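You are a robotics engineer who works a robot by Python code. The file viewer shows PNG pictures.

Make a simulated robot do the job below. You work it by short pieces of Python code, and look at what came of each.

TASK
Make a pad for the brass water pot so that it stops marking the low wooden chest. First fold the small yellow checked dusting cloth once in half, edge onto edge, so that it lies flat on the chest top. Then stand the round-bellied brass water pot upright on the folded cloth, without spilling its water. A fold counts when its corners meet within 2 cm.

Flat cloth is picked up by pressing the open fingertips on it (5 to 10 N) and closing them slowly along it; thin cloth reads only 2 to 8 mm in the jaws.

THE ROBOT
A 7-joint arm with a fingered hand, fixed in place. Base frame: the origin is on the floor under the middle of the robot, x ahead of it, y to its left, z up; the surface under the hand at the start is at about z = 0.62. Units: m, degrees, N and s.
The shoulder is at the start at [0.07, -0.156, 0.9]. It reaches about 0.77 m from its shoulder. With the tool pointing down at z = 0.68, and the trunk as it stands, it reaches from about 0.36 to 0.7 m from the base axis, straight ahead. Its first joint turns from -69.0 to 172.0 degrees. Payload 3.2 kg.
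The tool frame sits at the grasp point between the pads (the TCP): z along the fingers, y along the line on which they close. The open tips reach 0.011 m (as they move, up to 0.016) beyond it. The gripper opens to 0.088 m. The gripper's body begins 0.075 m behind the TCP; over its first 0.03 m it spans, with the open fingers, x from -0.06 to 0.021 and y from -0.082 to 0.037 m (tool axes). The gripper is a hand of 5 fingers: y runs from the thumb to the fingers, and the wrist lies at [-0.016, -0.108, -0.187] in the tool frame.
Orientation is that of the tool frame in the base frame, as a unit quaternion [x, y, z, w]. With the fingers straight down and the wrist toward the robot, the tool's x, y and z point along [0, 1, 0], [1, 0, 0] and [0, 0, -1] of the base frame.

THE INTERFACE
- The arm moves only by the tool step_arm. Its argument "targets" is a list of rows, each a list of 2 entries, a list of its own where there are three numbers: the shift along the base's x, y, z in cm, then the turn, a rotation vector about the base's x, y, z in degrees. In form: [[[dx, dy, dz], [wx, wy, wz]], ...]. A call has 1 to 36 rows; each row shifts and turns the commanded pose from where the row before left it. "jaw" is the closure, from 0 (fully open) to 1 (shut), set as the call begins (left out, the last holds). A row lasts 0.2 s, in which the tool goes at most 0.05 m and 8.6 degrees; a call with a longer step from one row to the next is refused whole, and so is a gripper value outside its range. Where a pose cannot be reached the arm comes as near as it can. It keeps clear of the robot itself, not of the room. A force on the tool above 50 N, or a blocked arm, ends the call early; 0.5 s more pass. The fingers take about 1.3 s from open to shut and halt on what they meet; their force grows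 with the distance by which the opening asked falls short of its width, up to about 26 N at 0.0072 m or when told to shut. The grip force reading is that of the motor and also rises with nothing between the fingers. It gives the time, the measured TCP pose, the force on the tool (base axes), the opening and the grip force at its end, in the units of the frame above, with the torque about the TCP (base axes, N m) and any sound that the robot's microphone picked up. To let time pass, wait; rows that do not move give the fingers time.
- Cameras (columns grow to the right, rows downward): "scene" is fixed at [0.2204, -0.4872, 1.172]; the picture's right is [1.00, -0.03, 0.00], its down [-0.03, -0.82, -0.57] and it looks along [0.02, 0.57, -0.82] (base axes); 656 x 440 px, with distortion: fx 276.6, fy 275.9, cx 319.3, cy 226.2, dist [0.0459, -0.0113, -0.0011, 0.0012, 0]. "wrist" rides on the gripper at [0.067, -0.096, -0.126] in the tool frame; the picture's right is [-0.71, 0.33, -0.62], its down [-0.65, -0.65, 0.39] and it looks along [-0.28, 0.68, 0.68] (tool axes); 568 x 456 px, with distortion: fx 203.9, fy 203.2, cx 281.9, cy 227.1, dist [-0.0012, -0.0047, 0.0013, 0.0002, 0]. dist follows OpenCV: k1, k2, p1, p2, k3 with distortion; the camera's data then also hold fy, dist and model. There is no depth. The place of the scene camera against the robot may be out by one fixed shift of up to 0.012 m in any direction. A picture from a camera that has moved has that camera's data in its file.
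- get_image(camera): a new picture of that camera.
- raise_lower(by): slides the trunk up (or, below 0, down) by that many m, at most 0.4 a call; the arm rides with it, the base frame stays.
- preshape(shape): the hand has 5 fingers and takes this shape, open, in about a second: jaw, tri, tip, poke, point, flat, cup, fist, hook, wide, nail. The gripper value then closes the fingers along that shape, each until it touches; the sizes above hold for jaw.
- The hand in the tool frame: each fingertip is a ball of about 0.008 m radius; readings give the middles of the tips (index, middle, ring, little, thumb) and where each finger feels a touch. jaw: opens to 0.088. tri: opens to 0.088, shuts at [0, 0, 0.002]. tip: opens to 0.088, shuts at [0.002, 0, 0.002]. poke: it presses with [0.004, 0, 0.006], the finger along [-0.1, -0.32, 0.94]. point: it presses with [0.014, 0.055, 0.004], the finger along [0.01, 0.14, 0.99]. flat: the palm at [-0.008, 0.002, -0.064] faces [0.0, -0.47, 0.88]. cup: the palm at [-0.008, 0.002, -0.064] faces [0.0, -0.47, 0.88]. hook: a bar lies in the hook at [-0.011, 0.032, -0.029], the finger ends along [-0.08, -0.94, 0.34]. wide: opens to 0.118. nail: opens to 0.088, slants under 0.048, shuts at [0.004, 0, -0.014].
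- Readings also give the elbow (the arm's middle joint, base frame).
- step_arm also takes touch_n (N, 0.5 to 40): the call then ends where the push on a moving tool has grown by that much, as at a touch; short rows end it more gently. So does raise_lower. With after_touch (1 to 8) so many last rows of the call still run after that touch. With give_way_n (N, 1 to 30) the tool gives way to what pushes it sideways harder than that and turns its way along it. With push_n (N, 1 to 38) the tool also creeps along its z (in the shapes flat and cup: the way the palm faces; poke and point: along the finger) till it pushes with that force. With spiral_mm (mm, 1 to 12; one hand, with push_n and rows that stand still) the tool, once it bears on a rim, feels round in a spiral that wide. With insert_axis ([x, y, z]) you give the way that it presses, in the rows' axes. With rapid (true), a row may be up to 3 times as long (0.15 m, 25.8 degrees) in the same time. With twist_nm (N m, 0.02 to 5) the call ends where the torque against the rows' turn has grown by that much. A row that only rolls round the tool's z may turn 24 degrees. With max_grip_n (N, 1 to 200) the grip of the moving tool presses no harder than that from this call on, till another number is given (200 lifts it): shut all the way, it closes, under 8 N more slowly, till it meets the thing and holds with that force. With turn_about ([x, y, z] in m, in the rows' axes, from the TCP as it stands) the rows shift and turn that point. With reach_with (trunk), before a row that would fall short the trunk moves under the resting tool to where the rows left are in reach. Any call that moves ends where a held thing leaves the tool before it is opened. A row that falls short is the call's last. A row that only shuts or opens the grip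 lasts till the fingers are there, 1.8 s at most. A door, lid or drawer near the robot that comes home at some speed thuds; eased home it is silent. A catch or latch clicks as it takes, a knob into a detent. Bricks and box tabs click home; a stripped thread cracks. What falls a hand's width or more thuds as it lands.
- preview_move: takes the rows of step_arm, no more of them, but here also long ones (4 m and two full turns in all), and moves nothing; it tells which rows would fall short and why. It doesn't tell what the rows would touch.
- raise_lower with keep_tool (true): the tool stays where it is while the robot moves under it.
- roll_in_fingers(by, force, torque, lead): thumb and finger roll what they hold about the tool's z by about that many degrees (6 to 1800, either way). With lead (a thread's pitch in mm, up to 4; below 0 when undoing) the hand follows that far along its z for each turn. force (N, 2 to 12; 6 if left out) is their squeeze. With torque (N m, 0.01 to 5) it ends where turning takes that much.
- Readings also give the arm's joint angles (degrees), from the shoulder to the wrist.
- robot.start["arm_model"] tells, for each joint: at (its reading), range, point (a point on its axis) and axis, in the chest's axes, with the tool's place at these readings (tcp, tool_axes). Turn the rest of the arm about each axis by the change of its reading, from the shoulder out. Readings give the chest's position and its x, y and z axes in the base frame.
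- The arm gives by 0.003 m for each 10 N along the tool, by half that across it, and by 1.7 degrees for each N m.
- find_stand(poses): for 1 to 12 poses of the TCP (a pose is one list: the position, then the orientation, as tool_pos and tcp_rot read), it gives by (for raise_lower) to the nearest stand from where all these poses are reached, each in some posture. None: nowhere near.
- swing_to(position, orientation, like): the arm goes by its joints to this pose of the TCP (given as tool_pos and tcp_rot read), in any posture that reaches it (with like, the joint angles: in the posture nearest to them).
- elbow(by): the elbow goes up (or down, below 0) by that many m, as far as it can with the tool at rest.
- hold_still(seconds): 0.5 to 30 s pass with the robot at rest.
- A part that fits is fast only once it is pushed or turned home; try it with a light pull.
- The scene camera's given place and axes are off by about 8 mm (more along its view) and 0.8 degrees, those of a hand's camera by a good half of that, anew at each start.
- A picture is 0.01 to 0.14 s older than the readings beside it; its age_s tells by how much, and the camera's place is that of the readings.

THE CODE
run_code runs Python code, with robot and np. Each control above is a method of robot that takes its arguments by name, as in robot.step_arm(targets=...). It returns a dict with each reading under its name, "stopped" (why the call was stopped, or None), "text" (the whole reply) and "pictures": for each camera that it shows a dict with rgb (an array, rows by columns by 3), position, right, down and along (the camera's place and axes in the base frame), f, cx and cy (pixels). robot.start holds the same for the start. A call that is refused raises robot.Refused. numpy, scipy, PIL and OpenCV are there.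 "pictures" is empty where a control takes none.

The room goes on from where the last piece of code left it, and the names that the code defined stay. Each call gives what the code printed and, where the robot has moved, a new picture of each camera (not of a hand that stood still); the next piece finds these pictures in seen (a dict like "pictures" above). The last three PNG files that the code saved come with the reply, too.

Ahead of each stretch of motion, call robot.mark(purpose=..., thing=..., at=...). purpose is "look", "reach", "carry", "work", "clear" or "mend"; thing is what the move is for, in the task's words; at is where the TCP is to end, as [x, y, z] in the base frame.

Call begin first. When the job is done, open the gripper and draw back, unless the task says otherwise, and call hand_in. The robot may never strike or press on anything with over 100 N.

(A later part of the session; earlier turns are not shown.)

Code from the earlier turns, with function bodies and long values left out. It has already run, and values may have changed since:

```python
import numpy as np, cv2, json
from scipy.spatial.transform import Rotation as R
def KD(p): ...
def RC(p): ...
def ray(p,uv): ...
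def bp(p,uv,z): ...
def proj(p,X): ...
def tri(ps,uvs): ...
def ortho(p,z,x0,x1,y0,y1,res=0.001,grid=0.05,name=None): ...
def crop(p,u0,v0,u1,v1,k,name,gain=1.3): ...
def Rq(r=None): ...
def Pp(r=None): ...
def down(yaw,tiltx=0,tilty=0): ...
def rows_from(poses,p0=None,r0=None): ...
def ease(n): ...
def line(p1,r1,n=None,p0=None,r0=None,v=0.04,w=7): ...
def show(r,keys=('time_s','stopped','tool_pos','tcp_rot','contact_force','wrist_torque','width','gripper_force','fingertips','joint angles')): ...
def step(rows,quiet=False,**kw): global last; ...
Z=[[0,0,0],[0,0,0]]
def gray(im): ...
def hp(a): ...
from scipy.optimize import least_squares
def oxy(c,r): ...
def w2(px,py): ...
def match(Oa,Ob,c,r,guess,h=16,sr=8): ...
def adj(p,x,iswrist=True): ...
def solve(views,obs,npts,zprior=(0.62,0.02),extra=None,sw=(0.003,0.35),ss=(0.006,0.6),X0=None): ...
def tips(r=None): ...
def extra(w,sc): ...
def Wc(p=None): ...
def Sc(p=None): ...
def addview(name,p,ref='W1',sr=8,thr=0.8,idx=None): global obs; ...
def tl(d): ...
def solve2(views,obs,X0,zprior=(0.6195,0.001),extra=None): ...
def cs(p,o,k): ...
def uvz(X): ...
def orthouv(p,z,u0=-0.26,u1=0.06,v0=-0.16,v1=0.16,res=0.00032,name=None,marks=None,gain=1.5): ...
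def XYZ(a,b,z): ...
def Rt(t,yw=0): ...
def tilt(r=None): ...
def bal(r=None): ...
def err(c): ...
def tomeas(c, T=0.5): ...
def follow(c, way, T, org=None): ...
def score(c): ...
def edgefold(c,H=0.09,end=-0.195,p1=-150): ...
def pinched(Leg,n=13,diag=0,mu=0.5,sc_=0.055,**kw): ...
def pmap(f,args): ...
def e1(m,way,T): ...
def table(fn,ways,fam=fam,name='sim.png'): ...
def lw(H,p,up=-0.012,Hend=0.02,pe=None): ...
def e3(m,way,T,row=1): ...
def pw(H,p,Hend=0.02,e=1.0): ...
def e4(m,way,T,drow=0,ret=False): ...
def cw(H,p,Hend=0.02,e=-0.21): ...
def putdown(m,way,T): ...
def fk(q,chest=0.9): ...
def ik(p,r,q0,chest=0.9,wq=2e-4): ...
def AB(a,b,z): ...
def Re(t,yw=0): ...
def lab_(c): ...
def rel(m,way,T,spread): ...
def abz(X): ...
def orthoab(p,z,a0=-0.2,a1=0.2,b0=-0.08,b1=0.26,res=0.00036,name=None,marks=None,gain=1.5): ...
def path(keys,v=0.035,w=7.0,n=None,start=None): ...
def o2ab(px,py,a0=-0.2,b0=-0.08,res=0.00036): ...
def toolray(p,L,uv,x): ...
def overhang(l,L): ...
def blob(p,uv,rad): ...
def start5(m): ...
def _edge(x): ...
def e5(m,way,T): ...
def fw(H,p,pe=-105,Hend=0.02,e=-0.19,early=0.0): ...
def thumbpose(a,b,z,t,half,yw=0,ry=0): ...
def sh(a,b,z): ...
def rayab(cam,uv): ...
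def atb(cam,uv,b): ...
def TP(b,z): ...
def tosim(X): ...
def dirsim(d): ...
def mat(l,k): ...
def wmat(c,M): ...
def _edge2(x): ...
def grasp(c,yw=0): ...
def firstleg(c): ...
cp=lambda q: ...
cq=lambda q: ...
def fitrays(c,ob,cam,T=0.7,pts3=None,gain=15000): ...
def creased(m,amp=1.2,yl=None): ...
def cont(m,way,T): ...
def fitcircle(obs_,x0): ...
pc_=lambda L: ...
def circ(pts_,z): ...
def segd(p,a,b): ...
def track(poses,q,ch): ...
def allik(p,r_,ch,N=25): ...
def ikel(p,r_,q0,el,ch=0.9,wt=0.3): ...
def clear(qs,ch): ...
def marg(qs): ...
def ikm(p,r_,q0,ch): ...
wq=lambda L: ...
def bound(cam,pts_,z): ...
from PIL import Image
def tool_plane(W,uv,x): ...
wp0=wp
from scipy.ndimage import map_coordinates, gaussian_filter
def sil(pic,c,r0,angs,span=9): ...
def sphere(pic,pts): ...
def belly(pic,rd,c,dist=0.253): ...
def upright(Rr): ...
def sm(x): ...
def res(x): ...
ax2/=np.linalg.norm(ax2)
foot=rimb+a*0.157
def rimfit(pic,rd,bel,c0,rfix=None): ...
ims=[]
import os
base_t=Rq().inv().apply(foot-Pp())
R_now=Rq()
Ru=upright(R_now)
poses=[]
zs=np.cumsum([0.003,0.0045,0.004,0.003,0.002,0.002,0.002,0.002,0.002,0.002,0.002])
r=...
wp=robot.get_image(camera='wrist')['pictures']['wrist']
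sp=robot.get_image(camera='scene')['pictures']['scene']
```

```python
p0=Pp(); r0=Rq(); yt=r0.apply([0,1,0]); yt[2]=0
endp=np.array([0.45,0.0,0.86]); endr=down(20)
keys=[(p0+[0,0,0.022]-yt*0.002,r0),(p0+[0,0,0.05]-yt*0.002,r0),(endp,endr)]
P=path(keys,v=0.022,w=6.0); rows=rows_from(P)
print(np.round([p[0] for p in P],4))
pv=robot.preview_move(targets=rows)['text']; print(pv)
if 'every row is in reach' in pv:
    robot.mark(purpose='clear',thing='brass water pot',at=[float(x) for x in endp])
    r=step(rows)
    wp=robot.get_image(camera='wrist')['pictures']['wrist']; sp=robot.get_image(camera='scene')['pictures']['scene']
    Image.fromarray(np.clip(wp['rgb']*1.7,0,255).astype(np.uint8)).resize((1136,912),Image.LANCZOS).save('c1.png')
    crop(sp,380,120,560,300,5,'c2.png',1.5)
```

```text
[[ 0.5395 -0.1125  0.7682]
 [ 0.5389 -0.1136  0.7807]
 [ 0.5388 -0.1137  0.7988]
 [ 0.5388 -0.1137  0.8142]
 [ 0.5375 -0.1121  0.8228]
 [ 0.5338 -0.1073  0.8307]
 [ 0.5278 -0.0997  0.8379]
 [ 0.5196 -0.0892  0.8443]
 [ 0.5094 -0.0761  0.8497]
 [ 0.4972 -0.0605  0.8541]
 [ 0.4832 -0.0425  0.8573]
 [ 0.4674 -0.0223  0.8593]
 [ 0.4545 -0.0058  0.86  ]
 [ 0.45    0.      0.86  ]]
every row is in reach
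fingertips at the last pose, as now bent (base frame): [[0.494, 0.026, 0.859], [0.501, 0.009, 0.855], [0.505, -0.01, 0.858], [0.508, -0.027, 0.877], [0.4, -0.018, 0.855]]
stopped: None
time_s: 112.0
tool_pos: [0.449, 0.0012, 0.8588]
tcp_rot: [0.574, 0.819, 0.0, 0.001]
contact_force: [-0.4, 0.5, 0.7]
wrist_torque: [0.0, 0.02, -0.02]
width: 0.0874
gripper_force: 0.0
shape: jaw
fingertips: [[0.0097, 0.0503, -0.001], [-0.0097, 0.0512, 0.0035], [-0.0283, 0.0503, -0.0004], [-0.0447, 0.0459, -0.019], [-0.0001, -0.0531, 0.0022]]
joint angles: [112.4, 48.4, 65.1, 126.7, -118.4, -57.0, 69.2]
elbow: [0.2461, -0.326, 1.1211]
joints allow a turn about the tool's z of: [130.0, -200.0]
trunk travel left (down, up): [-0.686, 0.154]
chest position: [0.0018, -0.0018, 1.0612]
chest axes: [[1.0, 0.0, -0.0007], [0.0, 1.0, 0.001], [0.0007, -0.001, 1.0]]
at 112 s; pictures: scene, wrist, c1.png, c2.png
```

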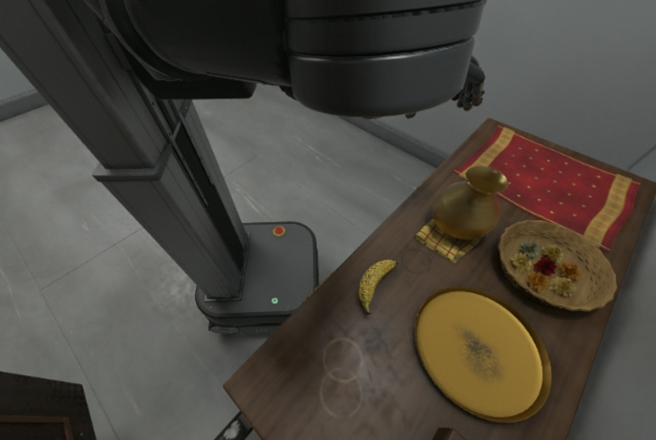

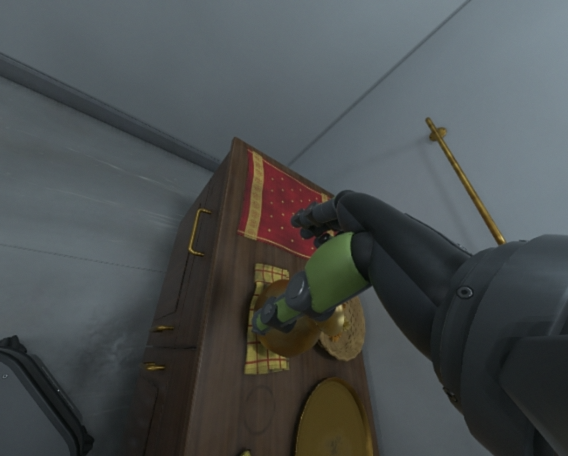

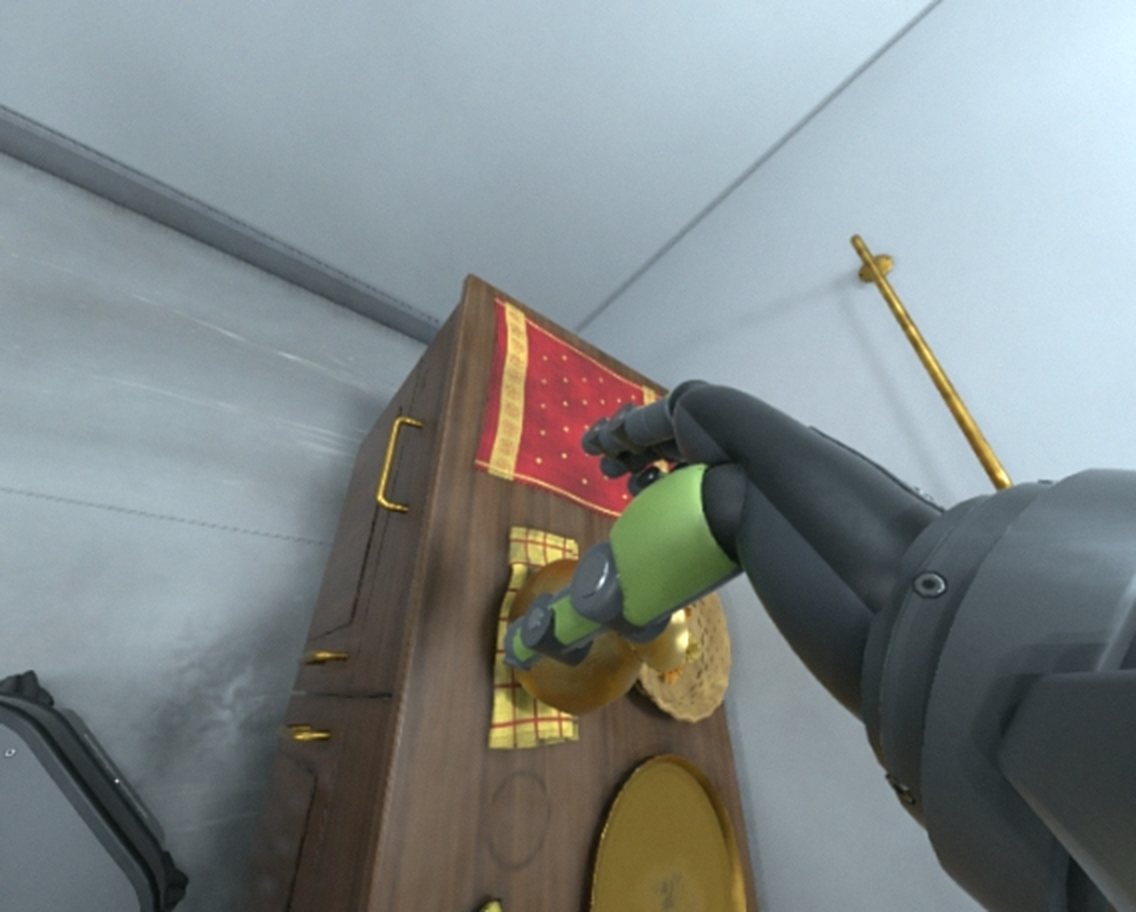

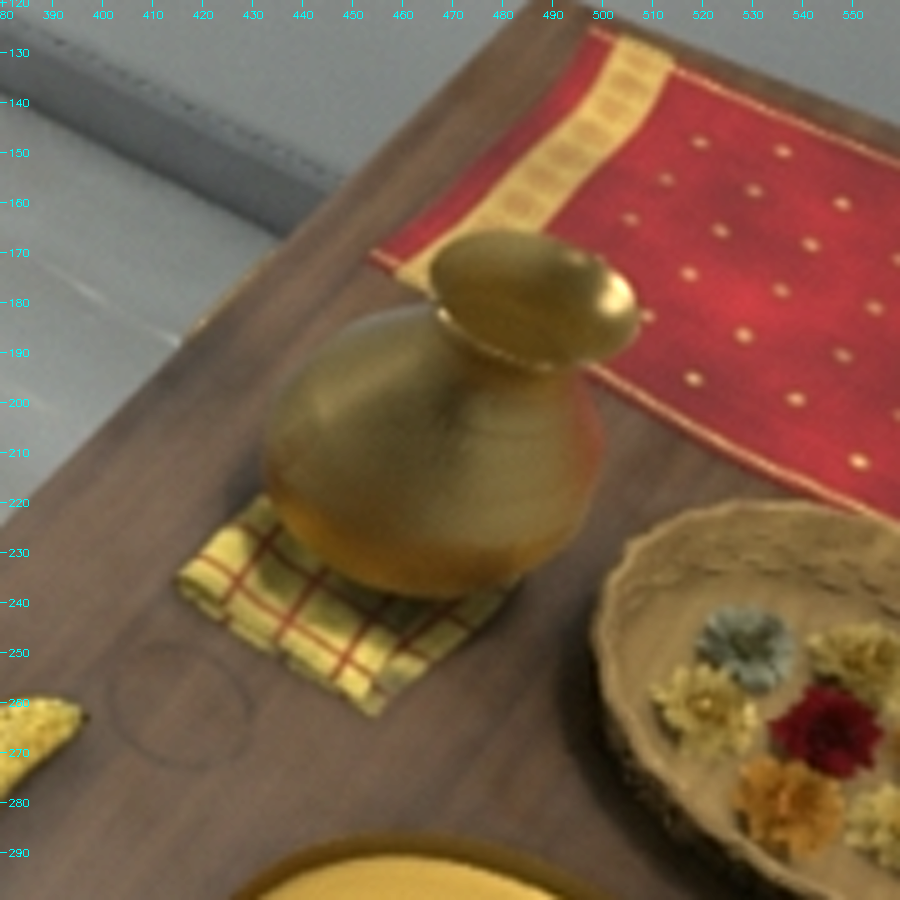

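```python
ws=[robot.get_image(camera='wrist')['pictures']['wrist'] for _ in range(4)]
ss=[robot.get_image(camera='scene')['pictures']['scene'] for _ in range(4)]
wa=dict(ws[-1]); wa['rgb']=np.mean([p['rgb'] for p in ws],0).round().astype(np.uint8)
sa=dict(ss[-1]); sa['rgb']=np.mean([p['rgb'] for p in ss],0).round().astype(np.uint8)
crop(wa,240,255,305,295,12,'c1.png',2.0); A_=np.array(Image.open('c1.png'))
crop(wa,240,345,305,385,12,'c1.png',2.0); B_=np.array(Image.open('c1.png'))
Image.fromarray(np.vstack([A_,B_])).save('c1.png')
S=Sc(sa); th=np.radians(np.arange(0,360,15))
# rim in scene picture
rp=sil(sa,(486,179),17,[0],4)
rimpts=np.array([[465.3,174],[468,168.3],[474,165.6],[481,165.2],[490,167],[499,171],[505,177],[507.4,183],[505,189.5],[498,192.8],[490,193.6],[481,191.8],[472,187],[467,181]])
Xr=bp(S,rimpts,0.7775); A=np.c_[2*Xr[:,:2],np.ones(len(Xr))]; c=np.linalg.lstsq(A,(Xr[:,:2]**2).sum(1),rcond=None)[0]
print('rim centre',np.round(c[:2],4),'r',np.sqrt(c[2]+c[0]**2+c[1]**2),np.round(abz(np.r_[c[:2],0.7775]),4))
pts=sil(sa,(466,208),33,np.r_[np.arange(-10,235,8)],4); d=ray(S,pts); d/=np.linalg.norm(d,axis=1,keepdims=True)
m=d.mean(0); so_=least_squares(res,np.r_[m/np.linalg.norm(m),0.1],loss='soft_l1',f_scale=0.5); axs=so_.x[:3]/np.linalg.norm(so_.x[:3])
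o2=np.array(S['position']); Xb=o2+axs*(0.6825-o2[2])/axs[2]; print('belly',np.round(Xb,4),np.round(abz(Xb),4))
s0=robot.start['pictures']['scene']['rgb']
Image.fromarray(np.clip(np.hstack([s0[110:,200:],sa['rgb'][110:,200:]])*1.3,0,255).astype(np.uint8)).resize((456*2*3//2,330*3//2),Image.LANCZOS).save('c2.png')
```

```text
rim centre [ 0.5415 -0.1176] r 0.037492386774145126 [[-0.0246  0.1271  0.7775]]
belly [ 0.5413 -0.1191  0.6825] [[-0.0258  0.128   0.6825]]
at 112 s; pictures: c1.png, c2.png
```

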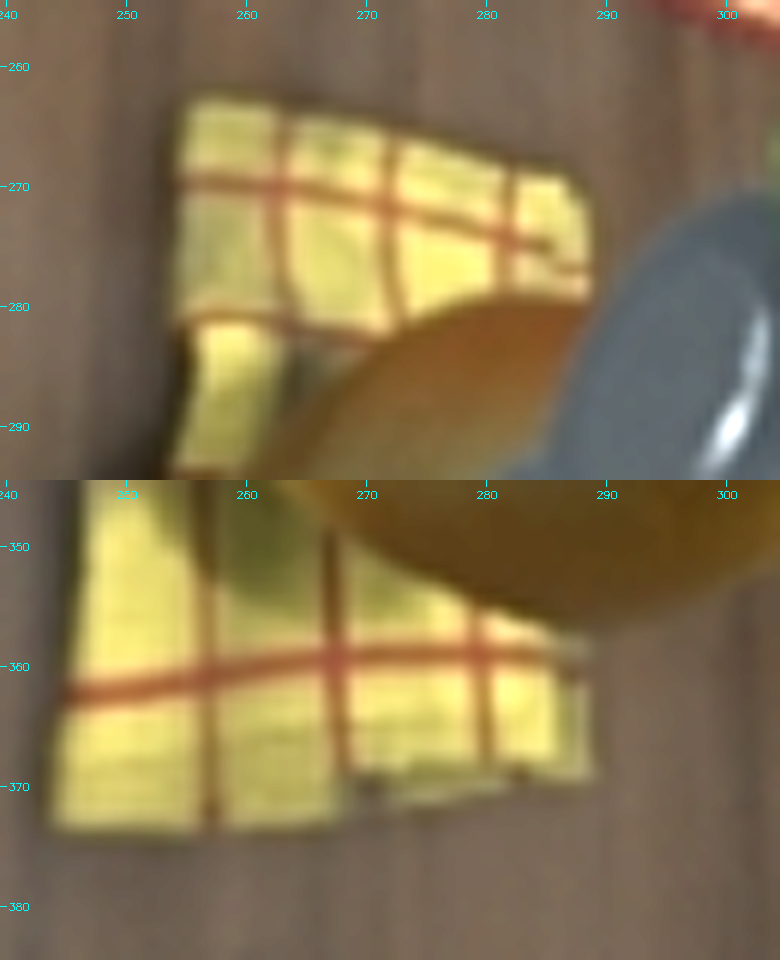

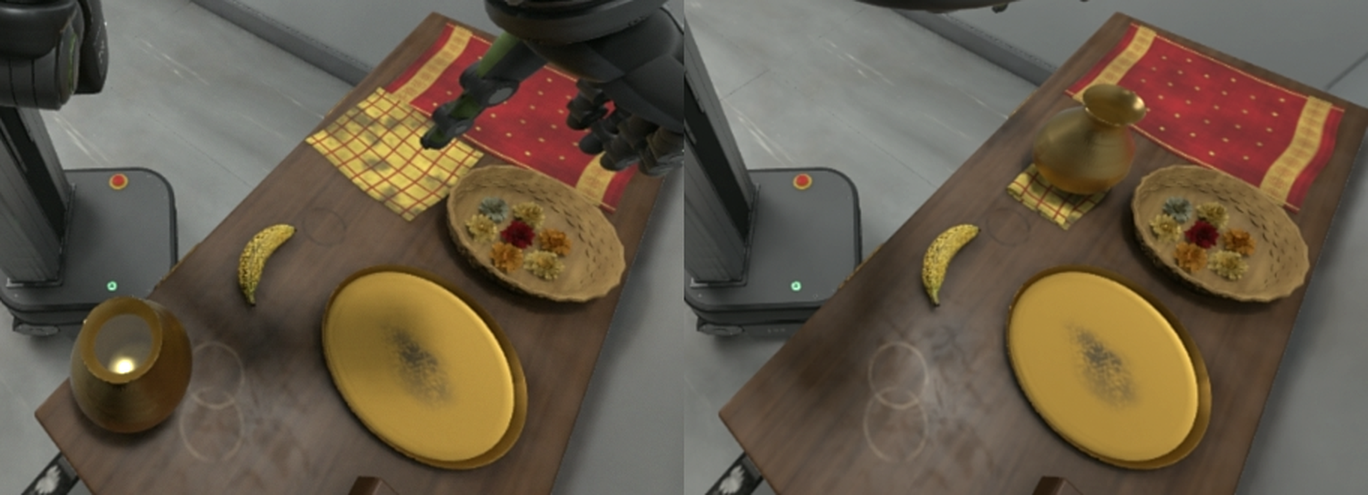

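```python
W=Wc(wa)
for nm,t_,b_ in (('near',(285.8,368.3),(289,369.3)),('far',(285.8,269.2),(288.6,271.5))):
    T=bp(W,[t_],0.624)[0]; B=bp(W,[b_],0.621)[0]; print(nm,np.round(abz(T),3),np.round(abz(B),3),round(np.linalg.norm(T-B)*100,1),'cm')
print('hand to rim',np.round(np.linalg.norm(tips()-np.array([0.5415,-0.1176,0.7775]),axis=1).min(),3))
```

```text
near [[-0.114  0.169  0.624]] [[-0.116  0.18   0.621]] 1.1 cm
far [[0.085 0.174 0.624]] [[0.082 0.186 0.621]] 1.2 cm
hand to rim 0.141
at 112 s; pictures: none, as the robot has not moved
```

Request:
hand_in()

```text
Handed in.
```

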